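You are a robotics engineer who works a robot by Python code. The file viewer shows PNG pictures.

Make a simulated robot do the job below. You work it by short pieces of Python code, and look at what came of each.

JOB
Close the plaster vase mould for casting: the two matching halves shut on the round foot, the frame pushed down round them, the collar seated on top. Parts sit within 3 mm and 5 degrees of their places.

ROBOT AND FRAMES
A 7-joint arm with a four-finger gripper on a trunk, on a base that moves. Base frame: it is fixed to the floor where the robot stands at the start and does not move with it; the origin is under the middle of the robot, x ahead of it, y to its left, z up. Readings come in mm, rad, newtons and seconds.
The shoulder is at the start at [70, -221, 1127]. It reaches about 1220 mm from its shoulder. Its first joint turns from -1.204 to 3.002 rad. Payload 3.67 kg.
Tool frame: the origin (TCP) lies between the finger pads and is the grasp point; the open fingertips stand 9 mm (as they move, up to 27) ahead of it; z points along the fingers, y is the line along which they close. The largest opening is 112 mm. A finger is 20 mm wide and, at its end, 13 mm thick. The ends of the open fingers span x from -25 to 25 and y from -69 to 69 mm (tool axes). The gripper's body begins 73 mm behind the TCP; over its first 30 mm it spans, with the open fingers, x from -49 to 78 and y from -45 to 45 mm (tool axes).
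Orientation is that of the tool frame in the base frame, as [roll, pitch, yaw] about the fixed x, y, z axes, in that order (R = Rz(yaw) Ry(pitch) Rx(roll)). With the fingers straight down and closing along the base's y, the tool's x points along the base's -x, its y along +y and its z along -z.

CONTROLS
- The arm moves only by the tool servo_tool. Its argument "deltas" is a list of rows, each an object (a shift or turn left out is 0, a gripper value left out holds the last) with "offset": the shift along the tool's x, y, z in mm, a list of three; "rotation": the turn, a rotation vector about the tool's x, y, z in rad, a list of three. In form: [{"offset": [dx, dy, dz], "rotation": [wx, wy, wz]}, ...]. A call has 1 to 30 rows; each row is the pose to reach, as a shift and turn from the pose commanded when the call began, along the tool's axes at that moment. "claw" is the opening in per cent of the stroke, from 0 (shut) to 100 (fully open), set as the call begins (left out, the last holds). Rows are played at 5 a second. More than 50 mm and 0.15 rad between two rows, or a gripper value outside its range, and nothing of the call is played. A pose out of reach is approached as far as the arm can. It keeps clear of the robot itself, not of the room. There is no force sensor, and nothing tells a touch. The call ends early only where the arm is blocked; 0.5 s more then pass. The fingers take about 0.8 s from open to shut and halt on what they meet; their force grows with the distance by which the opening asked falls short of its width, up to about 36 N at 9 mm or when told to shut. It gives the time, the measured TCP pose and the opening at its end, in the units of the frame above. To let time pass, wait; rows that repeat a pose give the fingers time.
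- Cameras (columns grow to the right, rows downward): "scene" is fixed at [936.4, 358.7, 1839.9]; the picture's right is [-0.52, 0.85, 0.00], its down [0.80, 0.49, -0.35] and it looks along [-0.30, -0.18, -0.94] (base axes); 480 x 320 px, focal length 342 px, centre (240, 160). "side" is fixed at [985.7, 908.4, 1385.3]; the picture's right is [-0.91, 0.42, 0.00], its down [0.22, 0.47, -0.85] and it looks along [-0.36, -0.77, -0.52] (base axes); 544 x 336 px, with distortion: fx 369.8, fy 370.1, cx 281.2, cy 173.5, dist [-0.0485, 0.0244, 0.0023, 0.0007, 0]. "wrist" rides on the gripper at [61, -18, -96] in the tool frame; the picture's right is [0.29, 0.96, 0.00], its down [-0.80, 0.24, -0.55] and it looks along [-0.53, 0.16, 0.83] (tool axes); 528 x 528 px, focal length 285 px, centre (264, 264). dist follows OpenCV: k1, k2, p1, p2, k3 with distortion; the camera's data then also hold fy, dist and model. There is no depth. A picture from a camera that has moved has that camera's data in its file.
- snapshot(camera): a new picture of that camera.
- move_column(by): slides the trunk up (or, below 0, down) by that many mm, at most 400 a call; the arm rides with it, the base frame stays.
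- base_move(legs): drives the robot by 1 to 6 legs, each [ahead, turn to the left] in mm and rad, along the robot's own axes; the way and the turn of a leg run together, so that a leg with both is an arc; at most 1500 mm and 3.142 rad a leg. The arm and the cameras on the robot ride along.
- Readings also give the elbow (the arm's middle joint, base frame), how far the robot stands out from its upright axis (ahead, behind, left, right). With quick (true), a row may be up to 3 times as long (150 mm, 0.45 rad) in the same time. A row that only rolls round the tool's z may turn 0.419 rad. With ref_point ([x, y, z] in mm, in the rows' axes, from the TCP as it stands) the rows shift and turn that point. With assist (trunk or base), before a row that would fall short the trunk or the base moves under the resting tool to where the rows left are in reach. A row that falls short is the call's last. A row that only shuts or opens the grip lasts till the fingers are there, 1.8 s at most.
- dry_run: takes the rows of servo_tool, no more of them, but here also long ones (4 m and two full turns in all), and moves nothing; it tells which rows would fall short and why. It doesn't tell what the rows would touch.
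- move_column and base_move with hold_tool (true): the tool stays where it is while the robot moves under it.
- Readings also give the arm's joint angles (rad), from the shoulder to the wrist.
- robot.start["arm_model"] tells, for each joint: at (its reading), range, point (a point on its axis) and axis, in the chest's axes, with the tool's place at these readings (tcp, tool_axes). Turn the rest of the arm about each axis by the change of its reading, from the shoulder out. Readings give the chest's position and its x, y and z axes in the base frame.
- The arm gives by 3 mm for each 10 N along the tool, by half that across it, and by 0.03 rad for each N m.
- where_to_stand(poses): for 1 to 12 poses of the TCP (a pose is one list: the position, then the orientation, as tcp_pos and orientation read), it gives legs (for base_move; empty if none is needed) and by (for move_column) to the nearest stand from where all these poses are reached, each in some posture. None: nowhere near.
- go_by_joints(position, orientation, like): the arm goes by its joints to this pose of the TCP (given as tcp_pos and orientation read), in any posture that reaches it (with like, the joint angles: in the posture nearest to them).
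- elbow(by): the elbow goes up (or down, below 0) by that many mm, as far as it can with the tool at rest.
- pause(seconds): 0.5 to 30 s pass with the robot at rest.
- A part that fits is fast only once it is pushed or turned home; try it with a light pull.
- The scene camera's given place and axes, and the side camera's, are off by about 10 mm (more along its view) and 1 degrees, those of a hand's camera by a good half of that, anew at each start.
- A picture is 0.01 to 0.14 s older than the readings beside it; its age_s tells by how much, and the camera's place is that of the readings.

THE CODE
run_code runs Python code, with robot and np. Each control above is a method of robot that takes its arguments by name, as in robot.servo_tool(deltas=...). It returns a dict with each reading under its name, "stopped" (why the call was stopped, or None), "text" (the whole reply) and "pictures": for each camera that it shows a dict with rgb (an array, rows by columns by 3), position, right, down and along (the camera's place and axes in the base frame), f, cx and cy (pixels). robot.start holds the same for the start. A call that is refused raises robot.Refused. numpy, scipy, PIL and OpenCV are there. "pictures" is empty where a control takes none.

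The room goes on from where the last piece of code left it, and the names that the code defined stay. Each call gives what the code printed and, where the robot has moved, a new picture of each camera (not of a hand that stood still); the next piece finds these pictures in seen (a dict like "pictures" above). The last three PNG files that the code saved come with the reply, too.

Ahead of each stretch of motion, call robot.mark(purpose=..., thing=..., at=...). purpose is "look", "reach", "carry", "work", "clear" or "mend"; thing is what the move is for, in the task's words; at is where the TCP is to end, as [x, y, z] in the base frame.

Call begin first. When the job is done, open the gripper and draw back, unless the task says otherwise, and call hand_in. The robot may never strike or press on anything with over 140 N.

Request:
begin()

```text
The code runs in /workdir/runs/start0.
clock: 0.0
tcp_pos: [455.7, 259.0, 1151.3]
orientation: [-3.141, 0.002, -3.141]
grip_width: 111.9
joint angles: [2.124, 0.063, 1.585, 1.843, 2.117, 1.473, -1.384]
elbow: [511.1, -216.9, 1400.1]
trunk travel left (down, up): [-575.0, 265.0]
robot x, y, heading: [0.2, -1.8, 0.0]
stands out: [602.0, 280.0, 337.0, 301.0]
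chest position: [-0.1, 0.3, 1127.4]
chest axes: [[1.0, 0.0, -0.0002], [0.0, 1.0, 0.0001], [0.0002, -0.0001, 1.0]]
at 0 s; pictures: scene, wrist, side
```

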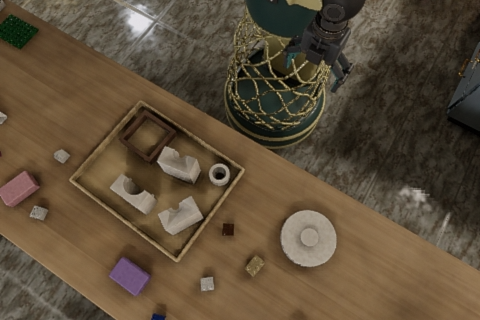

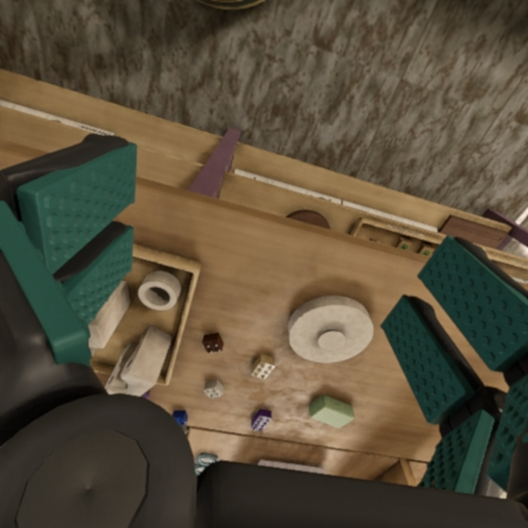

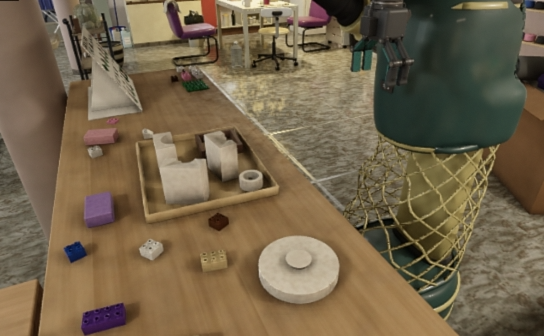

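```python
import numpy as np, cv2
from PIL import Image
S=robot.start
print(S.keys())
for k,v in S.items():
    if k!='pictures': print(k, v)
for k,p in S['pictures'].items():
    print(k,{a:b for a,b in p.items() if a!='rgb'})
def crop(p,x0,y0,x1,y1,s,name):
    im=Image.fromarray(p['rgb'][y0:y1,x0:x1]).resize(((x1-x0)*s,(y1-y0)*s),Image.BICUBIC); im.save(name)
P0=S['pictures']
crop(P0['scene'],60,90,260,270,5,'a.png')
crop(P0['side'],120,110,350,310,5,'b.png')
crop(P0['wrist'],70,230,390,430,4,'c.png')
```

```text
dict_keys(['stopped', 'text', 'clock', 'tcp_pos', 'orientation', 'grip_width', 'joint angles', 'elbow', 'trunk travel left (down, up)', 'robot x, y, heading', 'stands out', 'chest position', 'chest axes', 'pictures', 'arm_model'])
stopped None
text clock: 0.0
tcp_pos: [455.7, 259.0, 1151.3]
orientation: [-3.141, 0.002, -3.141]
grip_width: 111.9
joint angles: [2.124, 0.063, 1.585, 1.843, 2.117, 1.473, -1.384]
elbow: [511.1, -216.9, 1400.1]
trunk travel left (down, up): [-575.0, 265.0]
robot x, y, heading: [0.2, -1.8, 0.0]
stands out: [602.0, 280.0, 337.0, 301.0]
chest position: [-0.1, 0.3, 1127.4]
chest axes: [[1.0, 0.0, -0.0002], [0.0, 1.0, 0.0001], [0.0002, -0.0001, 1.0]]
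clock 0.0
tcp_pos [455.7, 259.0, 1151.3]
orientation [-3.141, 0.002, -3.141]
grip_width 111.9
joint angles [2.124, 0.063, 1.585, 1.843, 2.117, 1.473, -1.384]
elbow [511.1, -216.9, 1400.1]
trunk travel left (down, up) [-575.0, 265.0]
robot x, y, heading [0.2, -1.8, 0.0]
stands out [602.0, 280.0, 337.0, 301.0]
chest position [-0.1, 0.3, 1127.4]
chest axes [[1.0, 0.0, -0.0002], [0.0, 1.0, 0.0001], [0.0002, -0.0001, 1.0]]
arm_model {'at': [2.12424, 0.06336, 1.58528, 1.84359, 2.11708, 1.47306, -1.3837], 'range': [[-1.15192, 2.96706], [-0.40143, 2.56563], [-2.56563, 2.56563], [0.03491, 2.51327], [-2.86234, 2.86234], [-2.00713, 2.00713], [-3.00197, 3.00197]], 'point': [[69.8, -136.0, 0.1], [69.8, -221.4, 0.1], [202.2, -231.2, 82.0], [512.9, -217.8, 274.6], [515.0, -59.9, 278.6], [454.9, 259.3, 246.8], [454.9, 259.3, 191.8]], 'axis': [[0.0, -1.0, 0.0001], [0.5258, -0.0001, -0.8506], [0.8489, -0.0632, 0.5247], [-0.5265, -0.0144, 0.8501], [-0.1842, 0.978, -0.0975], [-0.9827, -0.1851, -0.0007], [0.0007, 0.0002, -1.0]], 'slides': [False, False, False, False, False, False, False], 'tcp': [455.0, 259.3, 25.3], 'tool_axes': [[-1.0, 0.0008, -0.0007], [0.0008, 1.0, 0.0002], [0.0007, 0.0002, -1.0]]}
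scene {'position': array([ 936.4,  358.7, 1839.9]), 'right': array([-0.5204,  0.8539,  0.    ]), 'down': array([ 0.8002,  0.4876, -0.3492]), 'along': array([-0.2982, -0.1817, -0.9371]), 'f': 342.1, 'cx': 240.0, 'cy': 160.0, 'age_s': 0.125}
wrist {'position': array([ 394.9,  240.1, 1248. ]), 'right': array([-2.882e-01,  9.575e-01, -1.000e-04]), 'down': array([0.7963, 0.2397, 0.5553]), 'along': array([ 0.5317,  0.1599, -0.8317]), 'f': 284.8, 'cx': 264.0, 'cy': 264.0, 'age_s': 0.137}
side {'position': array([ 985.7,  908.4, 1385.3]), 'right': array([-0.9054,  0.4245,  0.    ]), 'down': array([ 0.2218,  0.4731, -0.8526]), 'along': array([-0.362 , -0.772 , -0.5225]), 'f': 369.8, 'cx': 281.2, 'cy': 173.5, 'fy': 370.1, 'dist': array([-0.0485,  0.0244,  0.0023,  0.0007,  0.    ]), 'model': 'radial', 'age_s': 0.139}
at 0 s; pictures: a.png, b.png, c.png
```

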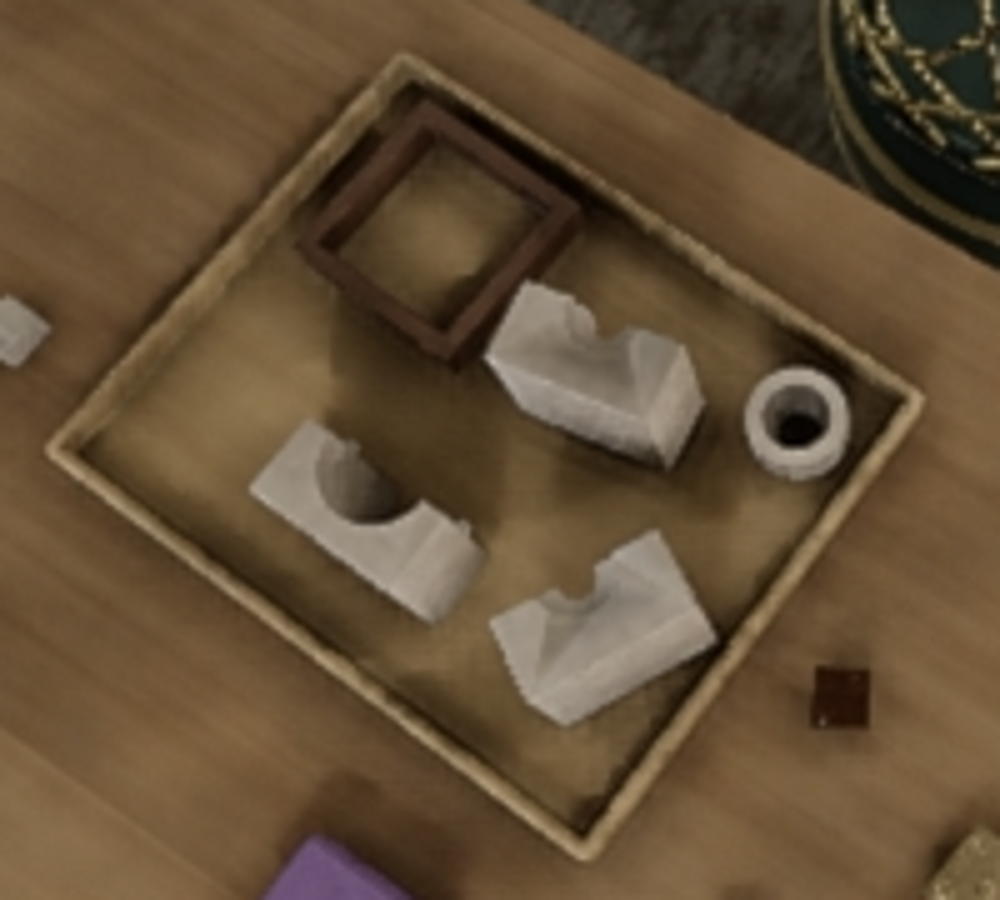

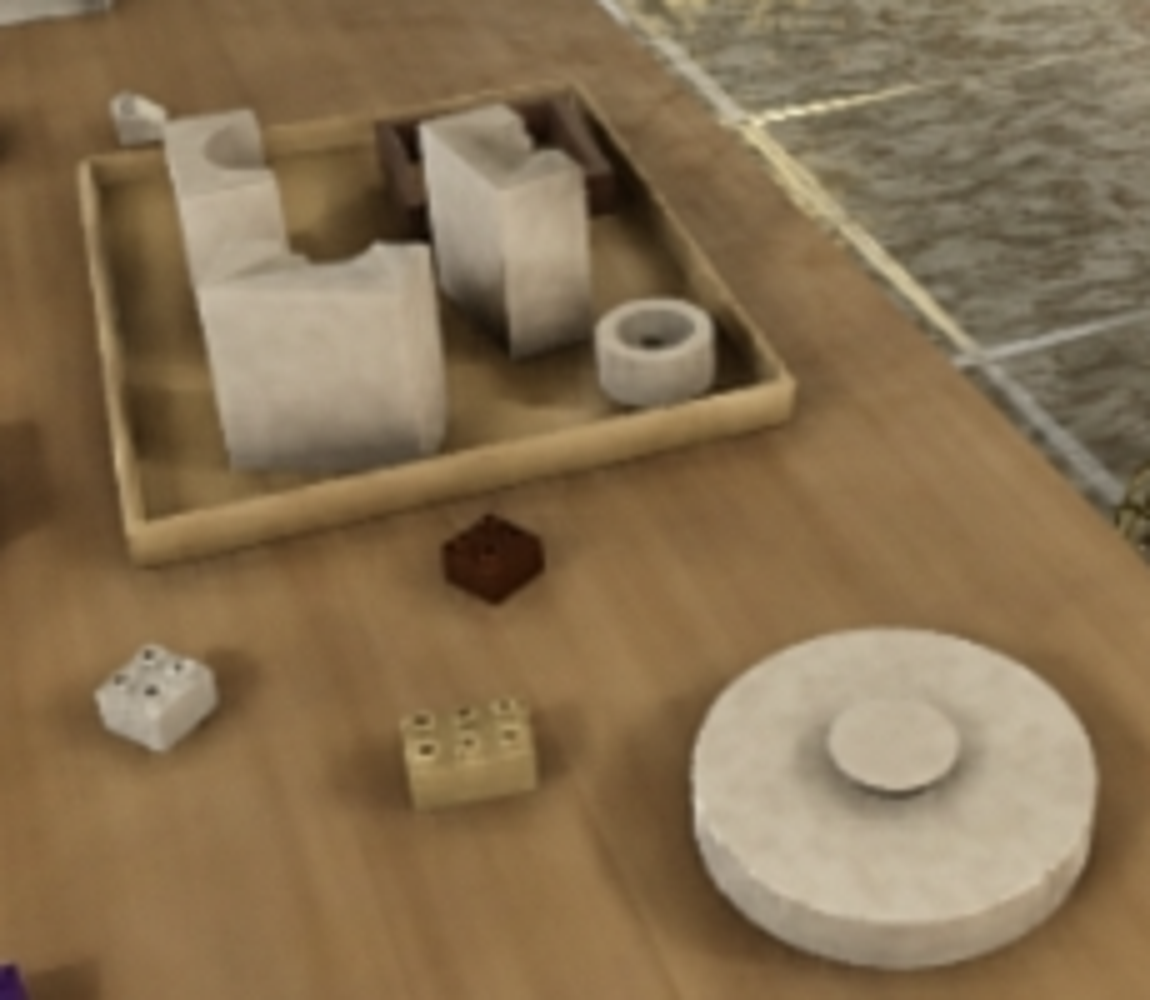

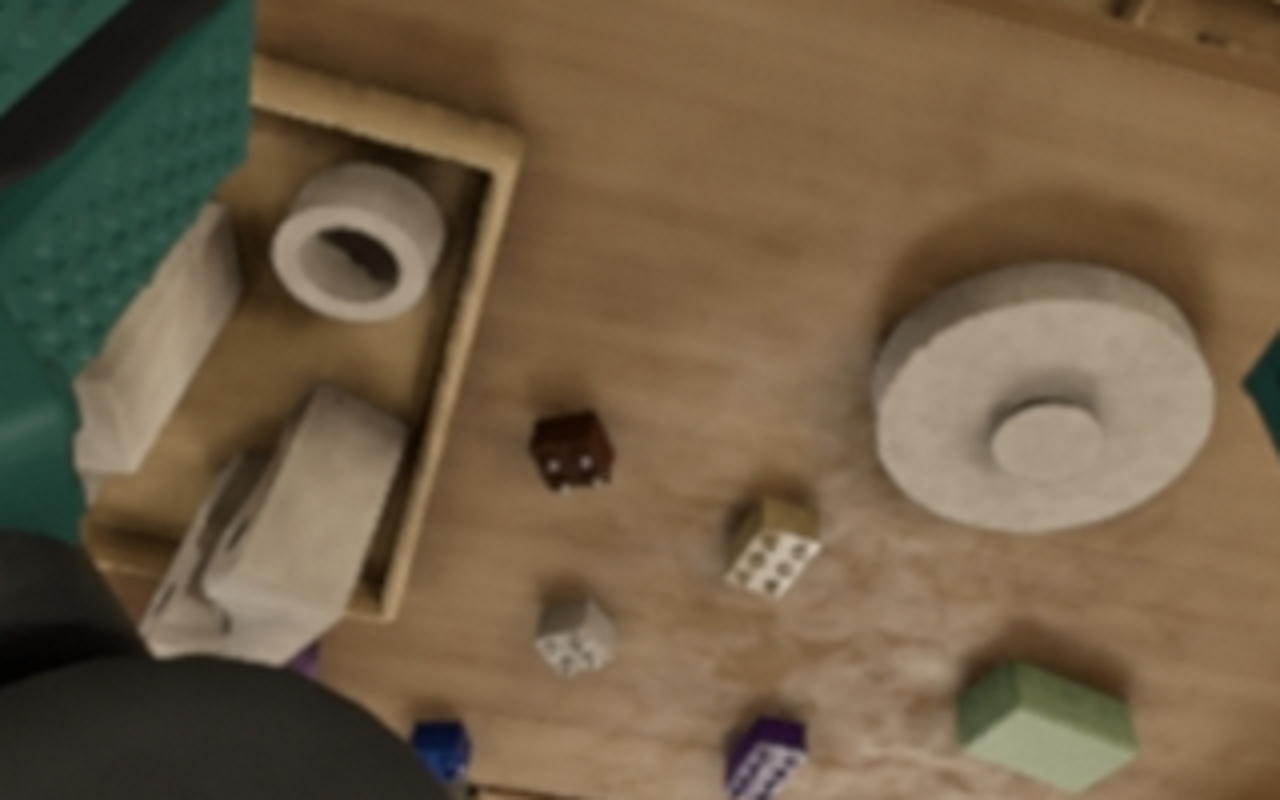

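```python
from scipy.spatial.transform import Rotation as Rot
def ray(p,u,v):
    if 'dist' in p:
        K=np.array([[p['f'],0,p['cx']],[0,p.get('fy',p['f']),p['cy']],[0,0,1.]])
        x,y=cv2.undistortPoints(np.array([[[u,v]]],float),K,np.array(p['dist'],float))[0,0]
    else:
        x,y=(u-p['cx'])/p['f'],(v-p['cy'])/p['f']
    d=x*np.array(p['right'])+y*np.array(p['down'])+np.array(p['along'])
    return np.array(p['position'],float),d/np.linalg.norm(d)
def proj(p,X):
    X=np.atleast_2d(X)-np.array(p['position'])
    x=X@p['right']/(X@p['along']); y=X@p['down']/(X@p['along'])
    if 'dist' in p:
        k1,k2,p1,p2,k3=p['dist']; r2=x*x+y*y; s=1+k1*r2+k2*r2*r2+k3*r2**3
        x,y=x*s+2*p1*x*y+p2*(r2+2*x*x), y*s+p1*(r2+2*y*y)+2*p2*x*y
    return np.c_[p['f']*x+p['cx'],p.get('fy',p['f'])*y+p['cy']]
def tri(obs):
    A=np.zeros((3,3));b=np.zeros(3)
    for p,u,v in obs:
        o,d=ray(p,u,v);M=np.eye(3)-np.outer(d,d);A+=M;b+=M@o
    X=np.linalg.solve(A,b)
    return X.round(1),[ (proj(p,X)[0]-[u,v]).round(1) for p,u,v in obs]
def onz(p,u,v,z):
    o,d=ray(p,u,v);return o+d*(z-o[2])/d[2]
sc,sd,wr=P0['scene'],P0['side'],P0['wrist']
def A(x,y):return (sc,60+x/5-.5,90+y/5-.5)
def B(x,y):return (sd,120+x/5-.5,110+y/5-.5)
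def C(x,y):return (wr,70+x/4-.5,230+y/4-.5)
print('tray c1',tri([A(922,400),B(793,380),C(522,140)]))
print('tray c2',tri([A(587,857),B(135,530),C(395,615)]))
print('tray c3',tri([A(50,450),B(83,163)]))
print('tray c4',tri([A(402,57),B(573,88)]))
print('collar',tri([A(797,417),B(655,325),C(345,262)]))
print('foot knob',tri([(sc,310,237.3),B(893,743),C(1048,440)]))
print('brown',tri([A(841,697),B(493,545),C(570,465)]))
print('A corner',tri([A(487,355),B(421,125)]))
print('A corner',tri([A(650,425),B(500,190)]))
print('A corner',tri([A(683,345),B(575,165)]))
print('A corner',tri([A(528,283),B(505,105)]))
print('B corner',tri([A(250,490),B(165,125)]))
print('B corner',tri([A(308,422),B(253,110)]))
print('C corner',tri([A(532,697),B(197,290)]))
print('C corner',tri([A(657,532),B(430,245)]))
crop(sc,270,200,350,275,10,'a.png')
crop(sc,100,140,215,245,9,'b.png')
crop(sd,140,120,270,215,9,'c.png')
```

```text
tray c1 (array([658.8, 207. , 880.7]), [array([1.2, 3.7]), array([ 2.4, -1.6]), array([-5.6, -1.6])])
tray c2 (array([975.5, 192.5, 883.5]), [array([2.4, 5.4]), array([ 2.4, -2.9]), array([-4.6, -2.1])])
tray c3 (array([ 951.3, -234.2,  861.5]), [array([-1.9,  2.1]), array([ 2.6, -0.4])])
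tray c4 (array([ 626.9, -220.6,  856.7]), [array([-1.9,  2. ]), array([ 2.5, -0.7])])
collar (array([714. , 155.2, 903.1]), [array([0.9, 4.5]), array([ 1.4, -3.2]), array([-3.2, -3.8])])
foot knob (array([736.1, 462.5, 896.5]), [array([1.3, 4. ]), array([ 2.8, -4. ]), array([-3.4, -2.9])])
brown (array([832.5, 261.5, 879.8]), [array([1.9, 5. ]), array([ 1.8, -3.9]), array([-3.4, -3.4])])
A corner (array([781.6, -10.9, 949.6]), [array([-1.8,  2. ]), array([ 2.6, -0.6])])
A corner (array([768.2,  90.7, 954.1]), [array([-1.5,  1.7]), array([ 2.4, -0.6])])
A corner (array([722.4,  79.7, 954.1]), [array([-2.1,  2.2]), array([ 3.1, -0.9])])
A corner (array([733.2, -17. , 949.2]), [array([-1.5,  1.6]), array([ 2.1, -0.5])])
B corner (array([910.2, -74.3, 948.2]), [array([-1.6,  1.9]), array([ 2.4, -0.4])])
B corner (array([862.9, -71.3, 949. ]), [array([-1.5,  1.7]), array([ 2.2, -0.4])])
C corner (array([922.7, 121.2, 950.6]), [array([-1.9,  2.5]), array([ 3.5, -0.7])])
C corner (array([815. , 127.1, 951.5]), [array([-1.5,  1.7]), array([ 2.4, -0.6])])
at 0 s; pictures: a.png, b.png, c.png
```

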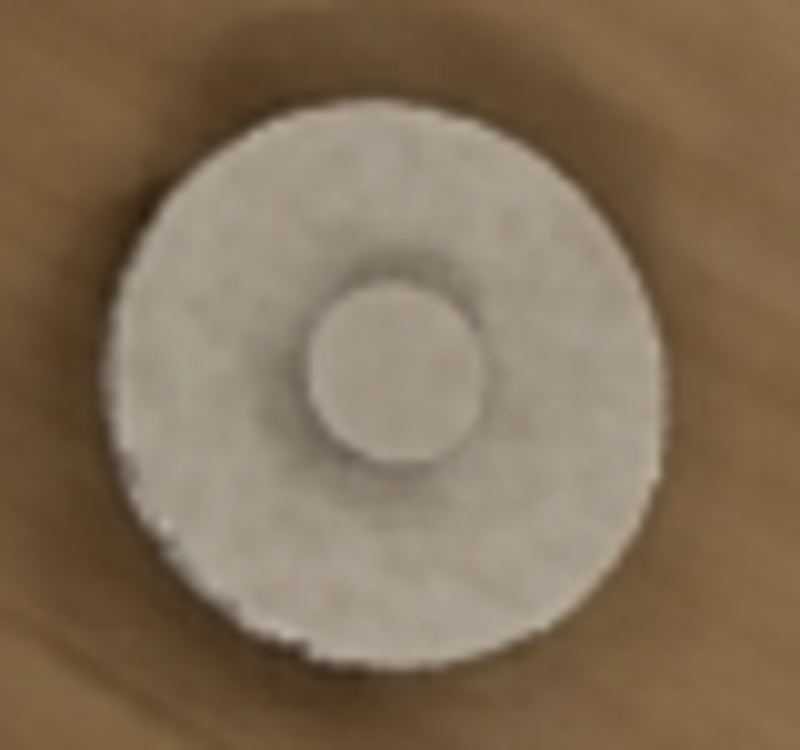

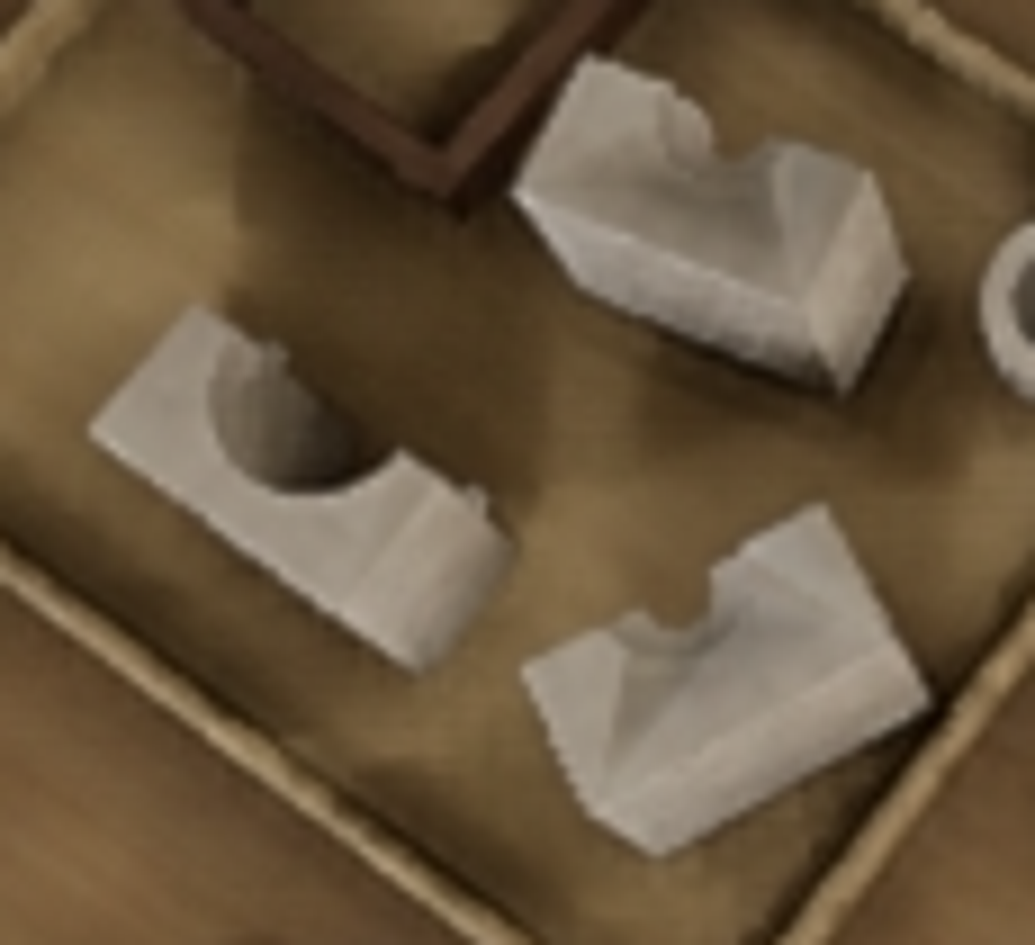

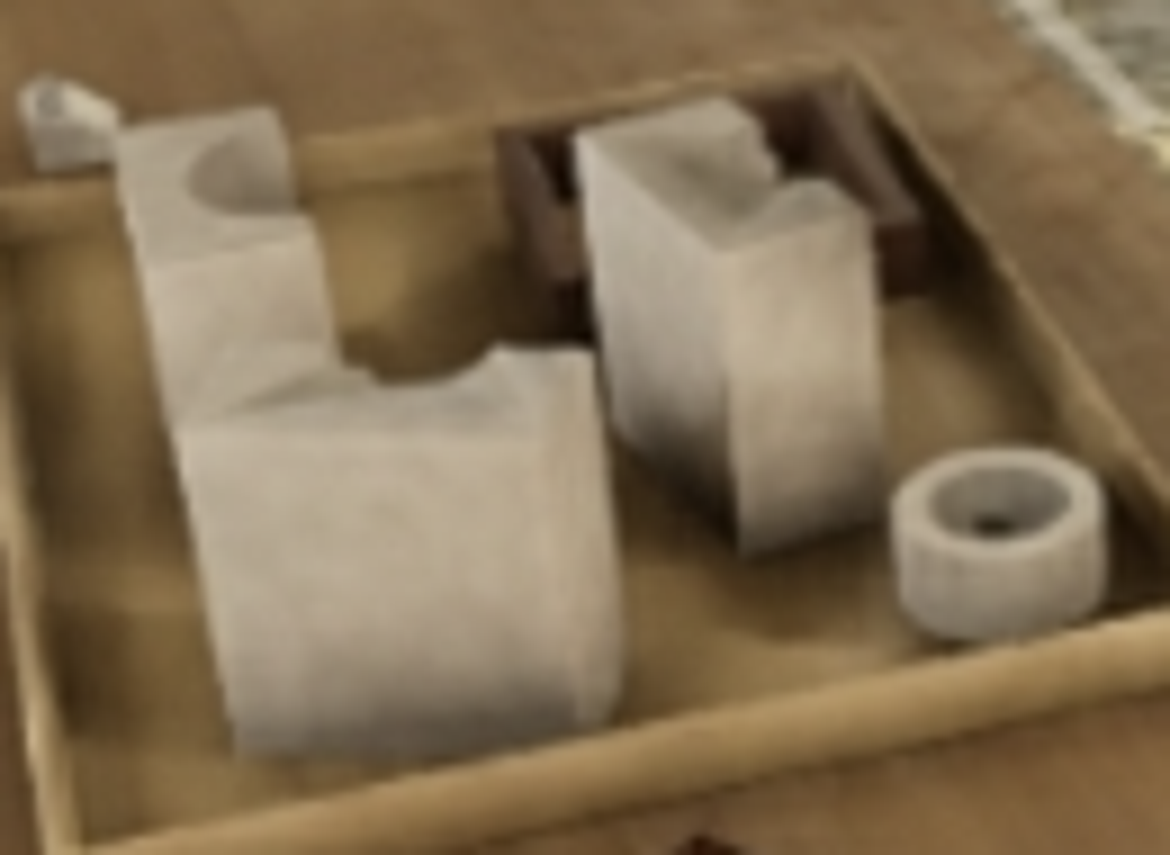

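```python
np.set_printoptions(precision=1,suppress=True,linewidth=160)
def A9(x,y):return (sc,100+x/9-.5,140+y/9-.5)
for n,pts in dict(A=[(590,55),(513,192),(808,315),(868,172),(670,88),(780,140)],B=[(200,303),(90,430),(350,600),(440,478),(245,335),(402,450)],C=[(523,670),(595,808),(880,650),(825,505),(620,620),(715,570)]).items():
    print(n,[onz(*A9(*q),950).round(0).tolist()[:2] for q in pts])
print('frame',[onz(*A(*q),875).round(0).tolist()[:2] for q in [(425,95),(300,243),(450,358),(582,210),(437,135),(325,245),(443,328),(550,208)]])
crop(sc,110,100,190,175,12,'a.png')
im=Image.open('a.png'); a=np.array(im).astype(float); Image.fromarray((255*(a/255)**0.55).astype(np.uint8)).save('a.png')
crop(sd,185,120,255,165,15,'b.png')
im=Image.open('b.png'); a=np.array(im).astype(float); Image.fromarray((255*(a/255)**0.6).astype(np.uint8)).save('b.png')
crop(sd,250,228,350,310,11,'c.png')
```

```text
A [[726.0, -17.0], [776.0, -10.0], [761.0, 90.0], [713.0, 79.0], [722.0, 11.0], [719.0, 50.0]]
B [[855.0, -70.0], [903.0, -73.0], [904.0, 25.0], [861.0, 25.0], [855.0, -52.0], [860.0, 10.0]]
C [[895.0, 80.0], [916.0, 121.0], [836.0, 166.0], [808.0, 128.0], [868.0, 96.0], [841.0, 111.0]]
frame [[638.0, -180.0], [761.0, -183.0], [774.0, -59.0], [652.0, -48.0], [657.0, -156.0], [754.0, -169.0], [761.0, -74.0], [662.0, -65.0]]
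at 0 s; pictures: a.png, b.png, c.png
```

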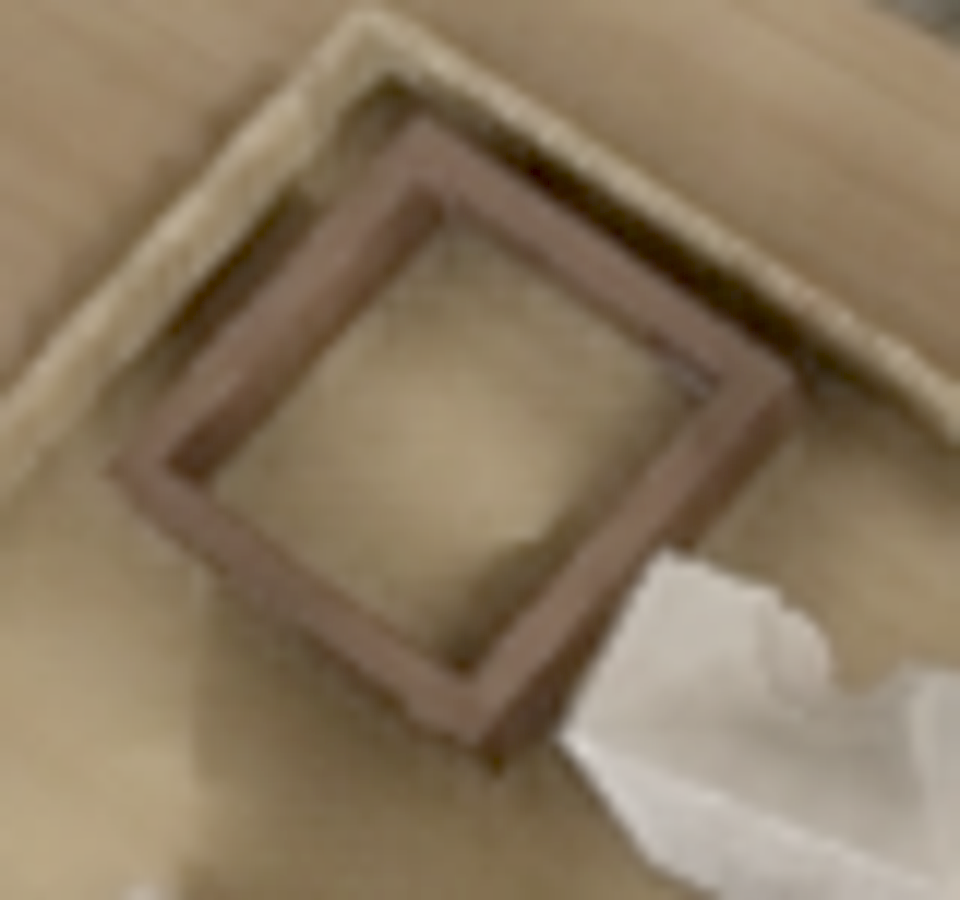

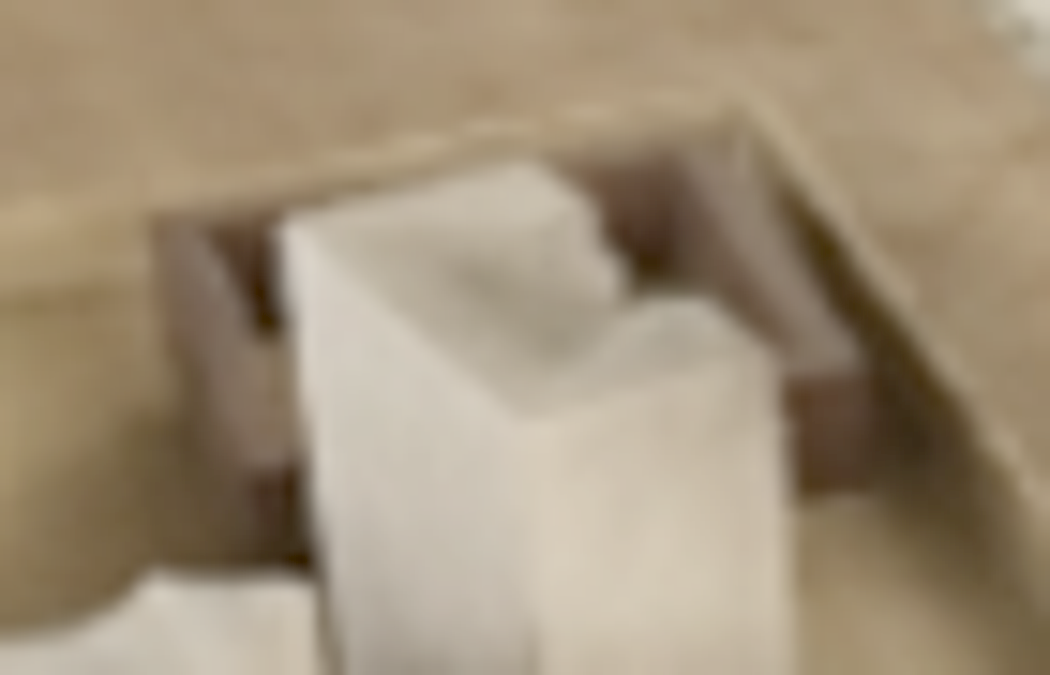

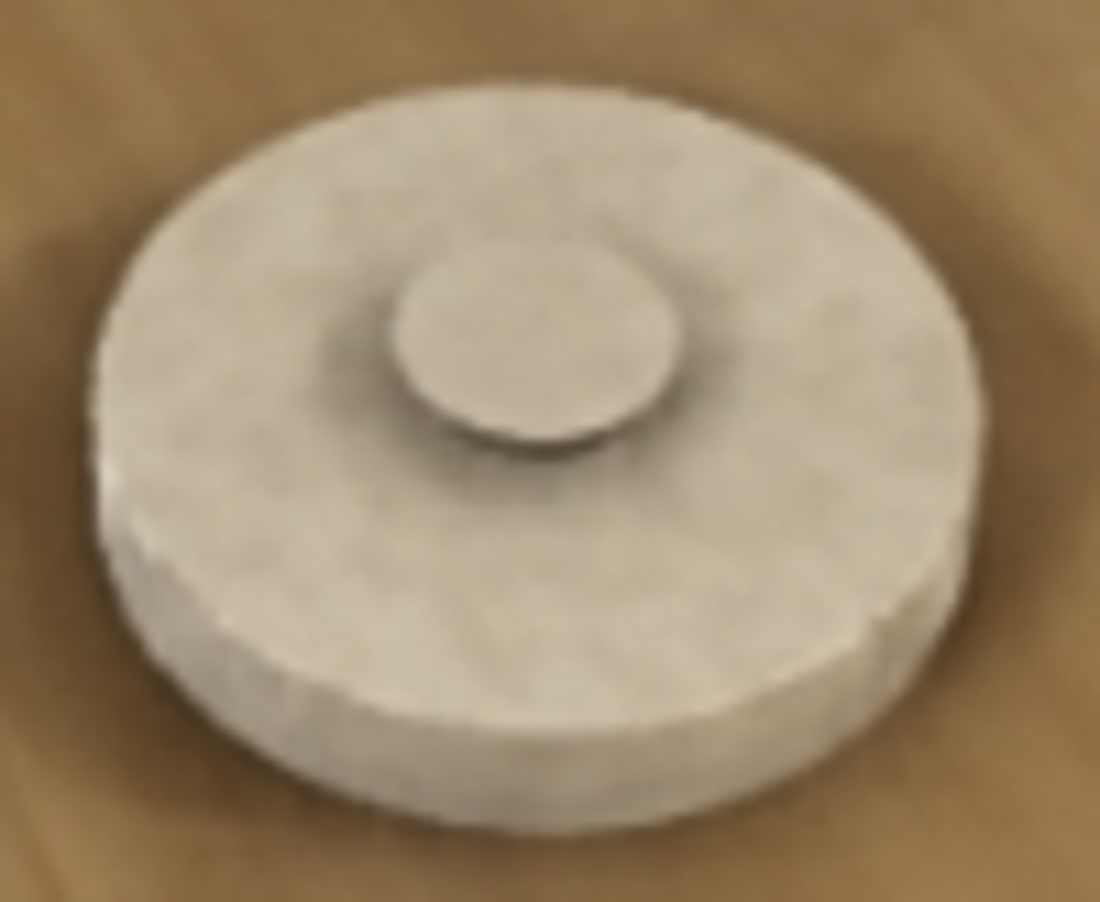

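```python
from scipy.spatial.transform import Slerp
def Rdown(yaw_deg):
    # fingers down; yaw 0: tool x = -X, tool y = +Y
    return Rot.from_euler('z',yaw_deg,degrees=True)*Rot.from_matrix(np.diag([-1.,1,-1]))
def pose6(p,R): return list(map(float,p))+list(map(float,R.as_euler('xyz')))
CMD=[np.array(S['tcp_pos'],float),Rot.from_euler('xyz',S['orientation'])]
def row(p,R,base=None):
    p0,R0=base or CMD
    return dict(offset=[float(x) for x in R0.inv().apply(np.array(p,float)-p0)],rotation=[float(x) for x in (R0.inv()*R).as_rotvec()])
tests={'A':((745,35,930),8),'C':((865,125,930),60),'frame':((700,-120,870),0)}
for y in (-135,-90,-45,0,45,90,135):
    tests['foot%d'%y]=((736,462,970),y)
for n,(p,y) in tests.items():
    r=robot.dry_run(deltas=[row((p[0],p[1],1100),Rdown(y)),row(p,Rdown(y))])
    print(n,r['text'])
print(robot.where_to_stand(poses=[pose6(p,Rdown(y)) for p,y in tests.values()])['text'])
print('table edge',onz(sc,200,111,840),onz(sc,400,226,840))
```

```text
A every row is in reach
C would fall short: row 1, 2 (row 1: joint 7 at its end (1 is at the shoulder); short by 34.0 mm and 0.087 rad; another posture of the arm reaches the last pose; with assist the robot looks for a place from which the rows are in reach)
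frame every row is in reach
foot-135 would fall short: row 1, 2 (row 1: joint 2 at its end (1 is at the shoulder); short by 20.0 mm and 0.14 rad; no clear posture reaches the last pose from here; it does with the base 100.0 mm ahead and 0.0 to the left; it does with the tool turned by [0.262, 0.0, 0.0] rad about the base axes; with assist the robot looks for a place from which the rows are in reach)
foot-90 would fall short: row 1, 2 (row 1: joint 2 at its end (1 is at the shoulder); short by 21.0 mm and 0.087 rad; no clear posture reaches the last pose from here; it does with the base 100.0 mm ahead and 0.0 to the left; it does with the tool turned by [0.262, 0.0, 0.0] rad about the base axes; with assist the robot looks for a place from which the rows are in reach)
foot-45 would fall short: row 1, 2 (row 1: joint 2 at its end (1 is at the shoulder); short by 22.0 mm and 0.052 rad; no clear posture reaches the last pose from here; it does with the base 100.0 mm ahead and 0.0 to the left; it does with the tool turned by [0.262, 0.0, 0.0] rad about the base axes; with assist the robot looks for a place from which the rows are in reach)
foot0 would fall short: row 1, 2 (row 1: joint 2 at its end (1 is at the shoulder); short by 22.0 mm and 0.0 rad; no clear posture reaches the last pose from here; it does with the base 100.0 mm ahead and 0.0 to the left; it does with the tool turned by [0.262, 0.0, 0.0] rad about the base axes; with assist the robot looks for a place from which the rows are in reach)
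foot45 would fall short: row 1, 2 (row 1: joint 2 at its end (1 is at the shoulder); short by 22.0 mm and 0.052 rad; no clear posture reaches the last pose from here; it does with the base 100.0 mm ahead and 0.0 to the left; it does with the tool turned by [0.262, 0.0, 0.0] rad about the base axes; with assist the robot looks for a place from which the rows are in reach)
foot90 would fall short: row 1, 2 (row 1: joint 7 at its end (1 is at the shoulder); short by 74.0 mm and 0.332 rad; no clear posture reaches the last pose from here; it does with the base 100.0 mm ahead and 0.0 to the left; it does with the tool turned by [0.0, -0.262, 0.0] rad about the base axes; with assist the robot looks for a place from which the rows are in reach)
foot135 would fall short: row 1, 2 (row 1: joint 7 at its end (1 is at the shoulder); short by 142.0 mm and 0.96 rad; no clear posture reaches the last pose from here; it does with the base 100.0 mm ahead and 0.0 to the left; it does with the tool turned by [0.192, -0.192, 0.0] rad about the base axes; with assist the robot looks for a place from which the rows are in reach)
legs: [[0.0, 0.464], [167.7, 0.0], [0.0, -0.464]]
by: 0.0
table edge [539.7 -37.4 840. ] [551. 669. 840.]
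at 0 s; pictures: scene, wrist, side
```

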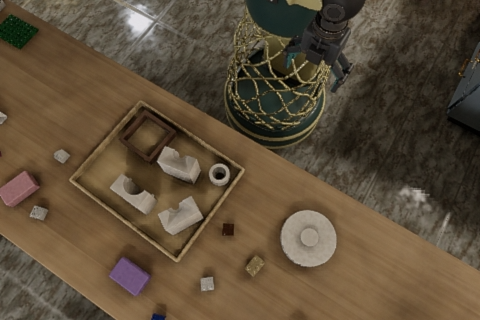

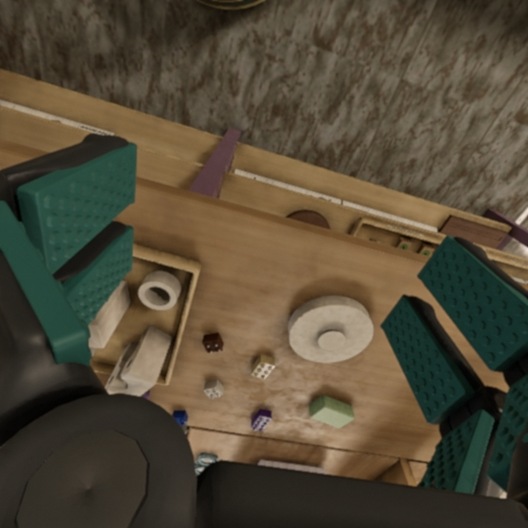

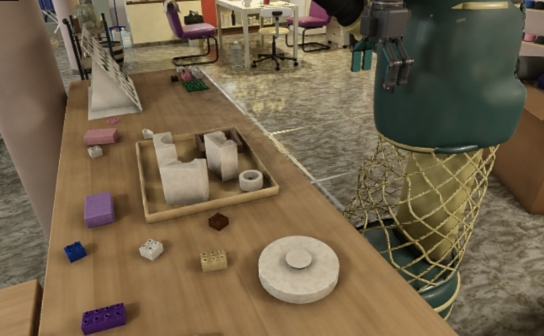

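```python
def arc(a,t):
    return np.array([a*np.sin(t)/t,a*(1-np.cos(t))/t,0]),Rot.from_euler('z',t)
def test_stand(a,t,seqs):
    b,Rb=arc(a,t)
    for n,seq in seqs.items():
        rows=[row(Rb.inv().apply(np.array(p,float)-b),Rb.inv()*Rdown(y)) for p,y in seq]
        try:
            print(a,t,n,robot.dry_run(deltas=rows)['text'][:150])
        except robot.Refused as e: print('ref',e)
seqs={'A':[((620,20,1080),8),((745,35,1010),8),((745,35,925),8),((745,35,1100),8),((740,250,1100),-55),((736,462,1060),-120),((736,462,960),-120)],
'C':[((865,125,1050),61),((865,125,925),61),((865,125,1100),61),((760,500,1060),60),((760,500,960),60)],
'C2':[((865,125,1050),61),((865,125,925),61),((865,125,1100),61),((760,500,1060),80),((760,500,960),80)],
'F':[((700,-120,1050),0),((700,-60,870),0),((700,-60,1100),0),((736,462,1100),-30)],
'F2':[((700,-120,1050),-90),((650,-120,870),-90),((650,-120,1100),-90),((736,462,1100),-120)],
'col':[((714,155,1050),0),((714,155,870),0),((714,155,1100),0),((736,462,1100),-30)]}
for a,t in [(130,.3),(130,.45),(100,.5),(160,.3)]:
    test_stand(a,t,seqs)
```

```text
130 0.3 A every row is in reach
130 0.3 C every row is in reach
130 0.3 C2 every row is in reach
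130 0.3 F every row is in reach
130 0.3 F2 every row is in reach
130 0.3 col every row is in reach
130 0.45 A every row is in reach
130 0.45 C every row is in reach
130 0.45 C2 every row is in reach
130 0.45 F every row is in reach
130 0.45 F2 would fall short: row 2, 3 (row 2: joint 4 at its end (1 is at the shoulder); short by 59.0 mm and 0.0 rad; another posture of the arm reaches the las
130 0.45 col every row is in reach
100 0.5 A every row is in reach
100 0.5 C every row is in reach
100 0.5 C2 every row is in reach
100 0.5 F every row is in reach
100 0.5 F2 every row is in reach
100 0.5 col every row is in reach
160 0.3 A every row is in reach
160 0.3 C every row is in reach
160 0.3 C2 every row is in reach
160 0.3 F every row is in reach
160 0.3 F2 would fall short: row 2, 3 (row 2: joint 4 at its end (1 is at the shoulder); short by 66.0 mm and 0.0 rad; another posture of the arm reaches the las
160 0.3 col every row is in reach
at 0 s; pictures: scene, wrist, side
```

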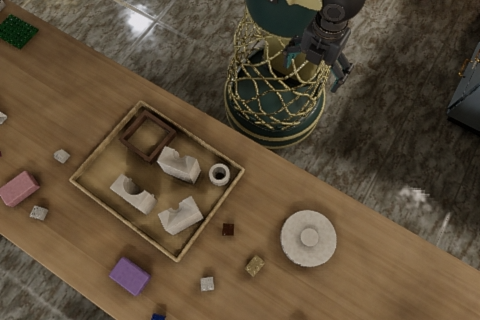

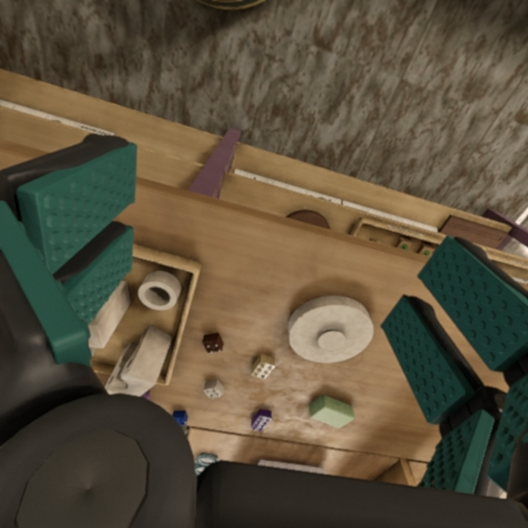

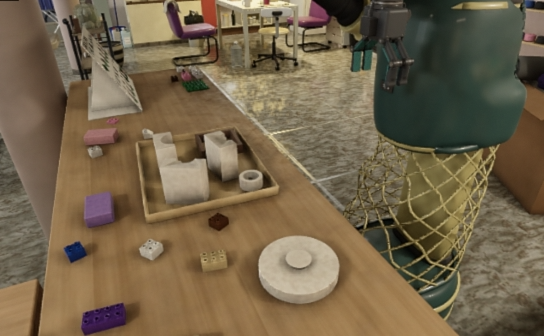

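```python
LOG=[]
def keep(r,name):
    d=dict(name=name,p=np.array(r['tcp_pos'],float),R=Rot.from_euler('xyz',r['orientation']),w=r['grip_width'],j=r['joint angles'],pics={})
    for c in ('wrist','scene','side'):
        q=robot.snapshot(camera=c); d['pics'][c]=q['pictures'][c]
    LOG.append(d); return d
LOG.append(dict(name='start',p=np.array(S['tcp_pos']),R=Rot.from_euler('xyz',S['orientation']),w=S['grip_width'],j=S['joint angles'],pics=P0))
robot.mark(purpose='reach',thing='mould half',at=[480,415,1151])
r=robot.base_move(legs=[[115,0.35]])
print(r['text'])
d=keep(r,'base')
CMD[:]=[d['p'].copy(),d['R']]
```

```text
clock: 1.7
tcp_pos: [454.0, 419.2, 1151.8]
orientation: [-3.141, -0.001, -2.792]
grip_width: 111.9
joint angles: [2.124, 0.065, 1.585, 1.845, 2.117, 1.473, -1.384]
elbow: [669.7, -7.6, 1400.9]
trunk travel left (down, up): [-575.0, 265.0]
robot x, y, heading: [110.9, 21.6, 0.353]
stands out: [602.0, 280.0, 337.0, 301.0]
chest position: [114.1, 20.8, 1126.7]
chest axes: [[0.9394, 0.3429, -0.0006], [-0.3429, 0.9394, -0.0002], [0.0005, 0.0004, 1.0]]
at 2 s; pictures: scene, wrist, side
```

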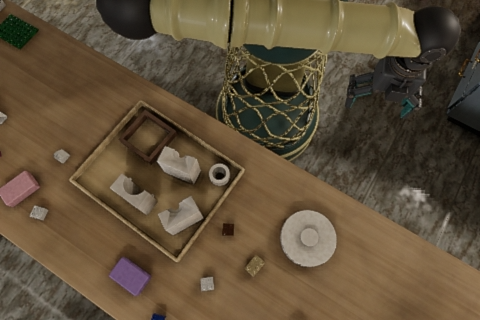

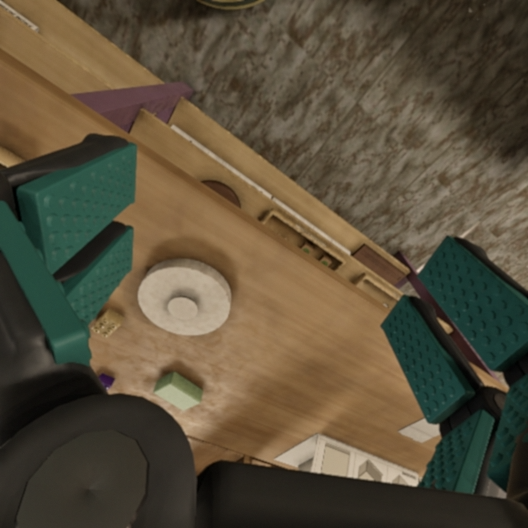

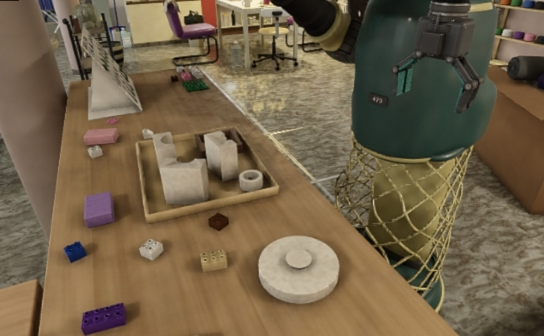

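```python
def plan(wps,v=42.,w=0.13,blend=40.,vend=None):
    # wps: list of (p,R); rounded corners, eased start and end
    P=[CMD[0]]+[np.array(p,float) for p,_ in wps]; Rs=[CMD[1]]+[R for _,R in wps]
    L=[max(np.linalg.norm(P[i+1]-P[i])/v,(Rs[i].inv()*Rs[i+1]).magnitude()/w,1e-3) for i in range(len(wps))]
    T=np.r_[0,np.cumsum(L)]
    sl=Slerp(T,Rot.concatenate(Rs)); P=np.array(P)
    def pos(s):
        for i in range(1,len(P)-1):
            b=min(blend/v,L[i-1]/2,L[i]/2)
            if b>0 and abs(s-T[i])<b:
                a0=P[i]+(P[i-1]-P[i])*b/L[i-1]; a1=P[i]+(P[i+1]-P[i])*b/L[i]; t=(s-T[i]+b)/(2*b)
                return (1-t)**2*a0+2*t*(1-t)*P[i]+t*t*a1
        return np.array([np.interp(s,T,P[:,k]) for k in range(3)])
    n=int(np.ceil(T[-1]+1.2))
    wt=np.ones(n)
    if n>=3: wt[0]=.55; wt[-1]=.35
    if n>=5: wt[-2]=.75
    while wt.sum()<T[-1]: wt=np.insert(wt,len(wt)//2,1.)
    ss=np.minimum(np.cumsum(wt)/wt.sum()*T[-1],T[-1])
    return [(pos(s),sl(s)) for s in ss]
def go(wps,claw=None,dry=False,hold=0,**kw):
    pl=plan(wps,**kw); pl+= [pl[-1]]*hold
    if dry:
        print(len(pl),'rows',robot.dry_run(deltas=[row(p,R) for p,R in pl[:30]])['text']); return
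    while pl:
        part,pl=pl[:30],pl[30:]
        a=dict(deltas=[row(p,R) for p,R in part])
        if claw is not None: a['claw']=claw
        r=robot.servo_tool(**a)
        CMD[:]=[part[-1][0].copy(),part[-1][1]]
        if r['stopped']: print('STOPPED',r['text']); break
    Rm=Rot.from_euler('xyz',r['orientation'])
    print('t',r['clock'],'tcp',r['tcp_pos'],'err',np.array(r['tcp_pos'])-CMD[0],'rot err deg',np.degrees((Rm*CMD[1].inv()).as_rotvec()).round(2).tolist(),'w',r['grip_width'],'j',r['joint angles'],'elbow',r['elbow'])
    return r
wp=[((640,30,1050),Rdown(8))]
go(wp,dry=True)
robot.mark(purpose='reach',thing='mould half',at=[640,30,1050])
r=go(wp); d=keep(r,'look1')
crop(d['pics']['wrist'],100,120,440,460,3,'a.png')
```

```text
12 rows every row is in reach
t 4.6 tcp [638.0, 31.3, 1050.1] err [-2.   1.3  0.1] rot err deg [0.37, 0.11, -0.0] w 111.9 j [2.065, 0.976, 1.382, 2.353, 1.923, 1.534, -1.587] elbow [663.7, -452.6, 1273.7]
at 5 s; pictures: scene, wrist, side, a.png
```

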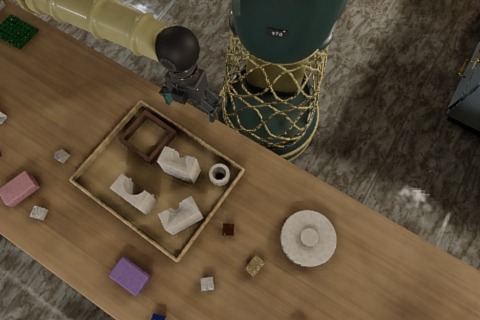

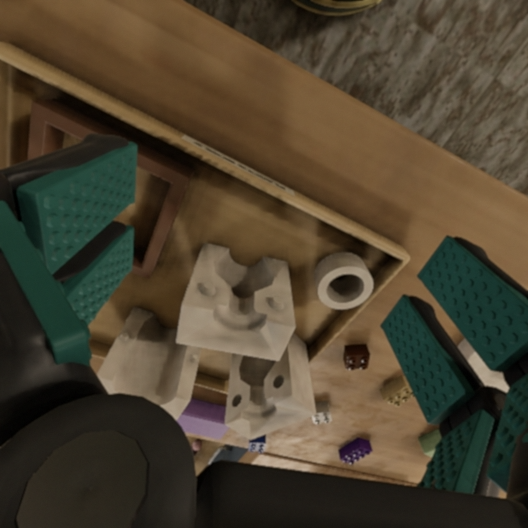

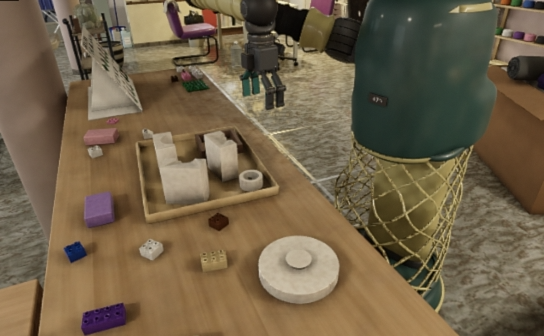

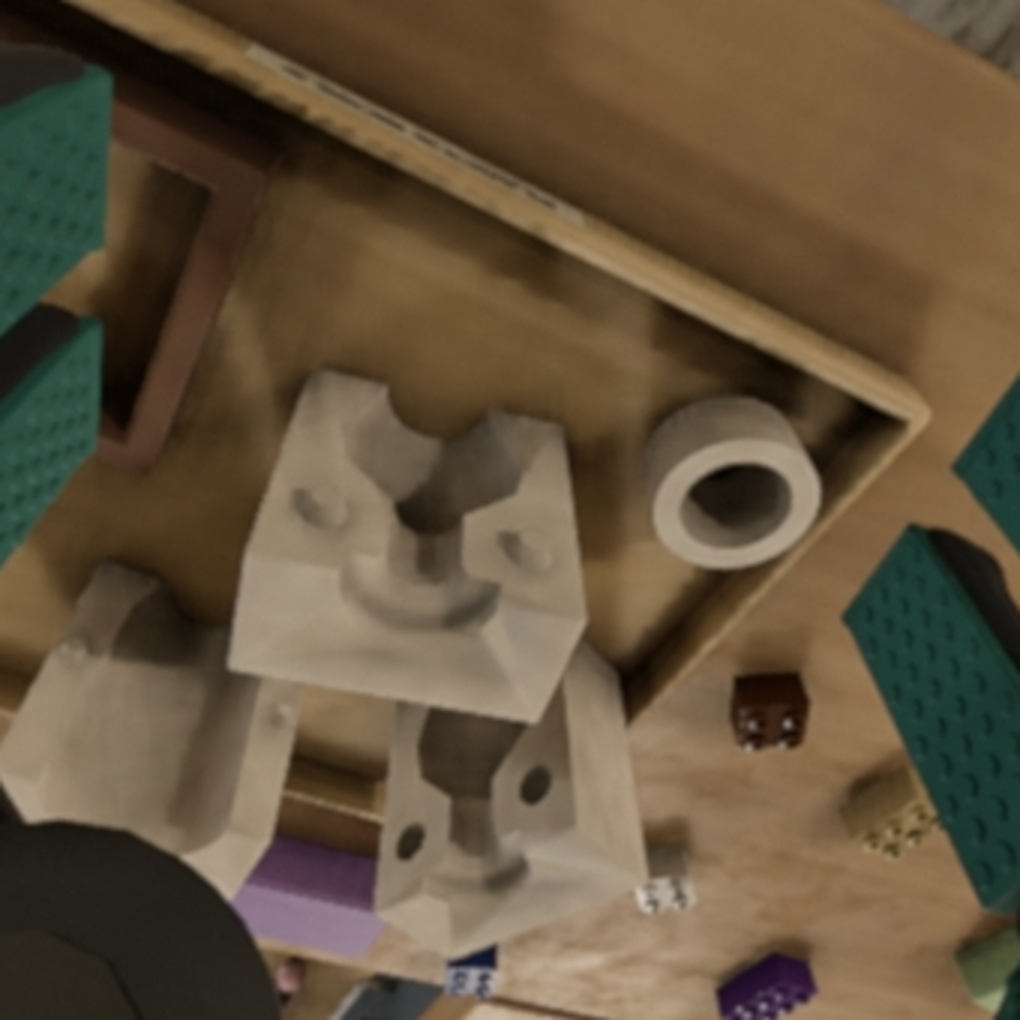

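```python
def zoom(p,x0,y0,x1,y1,s,name,lo=1,hi=99.5,marks=None,lines=None,grid=10):
    a=p['rgb'][y0:y1,x0:x1].astype(np.float32)
    l,h=np.percentile(a,[lo,hi]); a=np.clip((a-l)/(h-l),0,1)*255
    a=cv2.resize(a,None,fx=s,fy=s,interpolation=cv2.INTER_CUBIC).clip(0,255).astype(np.uint8).copy()
    f=lambda u,v:(int(round(((u-x0+.5)*s-.5)*16)),int(round(((v-y0+.5)*s-.5)*16)))
    if lines is not None:
        for L in lines:
            for q0,q1 in zip(L[:-1],L[1:]): cv2.line(a,f(*q0),f(*q1),(255,0,0),1,cv2.LINE_AA,4)
    if marks is not None:
        for u,v in marks: cv2.circle(a,f(u,v),3*16,(0,255,255),1,cv2.LINE_AA,4)
    Image.fromarray(a).save(name)
w1=LOG[2]['pics']['wrist']
zoom(w1,170,235,310,370,8,'a.png')
zoom(w1,215,325,335,455,8,'b.png')
zoom(w1,300,235,420,375,8,'c.png')
```

```text
at 5 s; pictures: a.png, b.png, c.png
```

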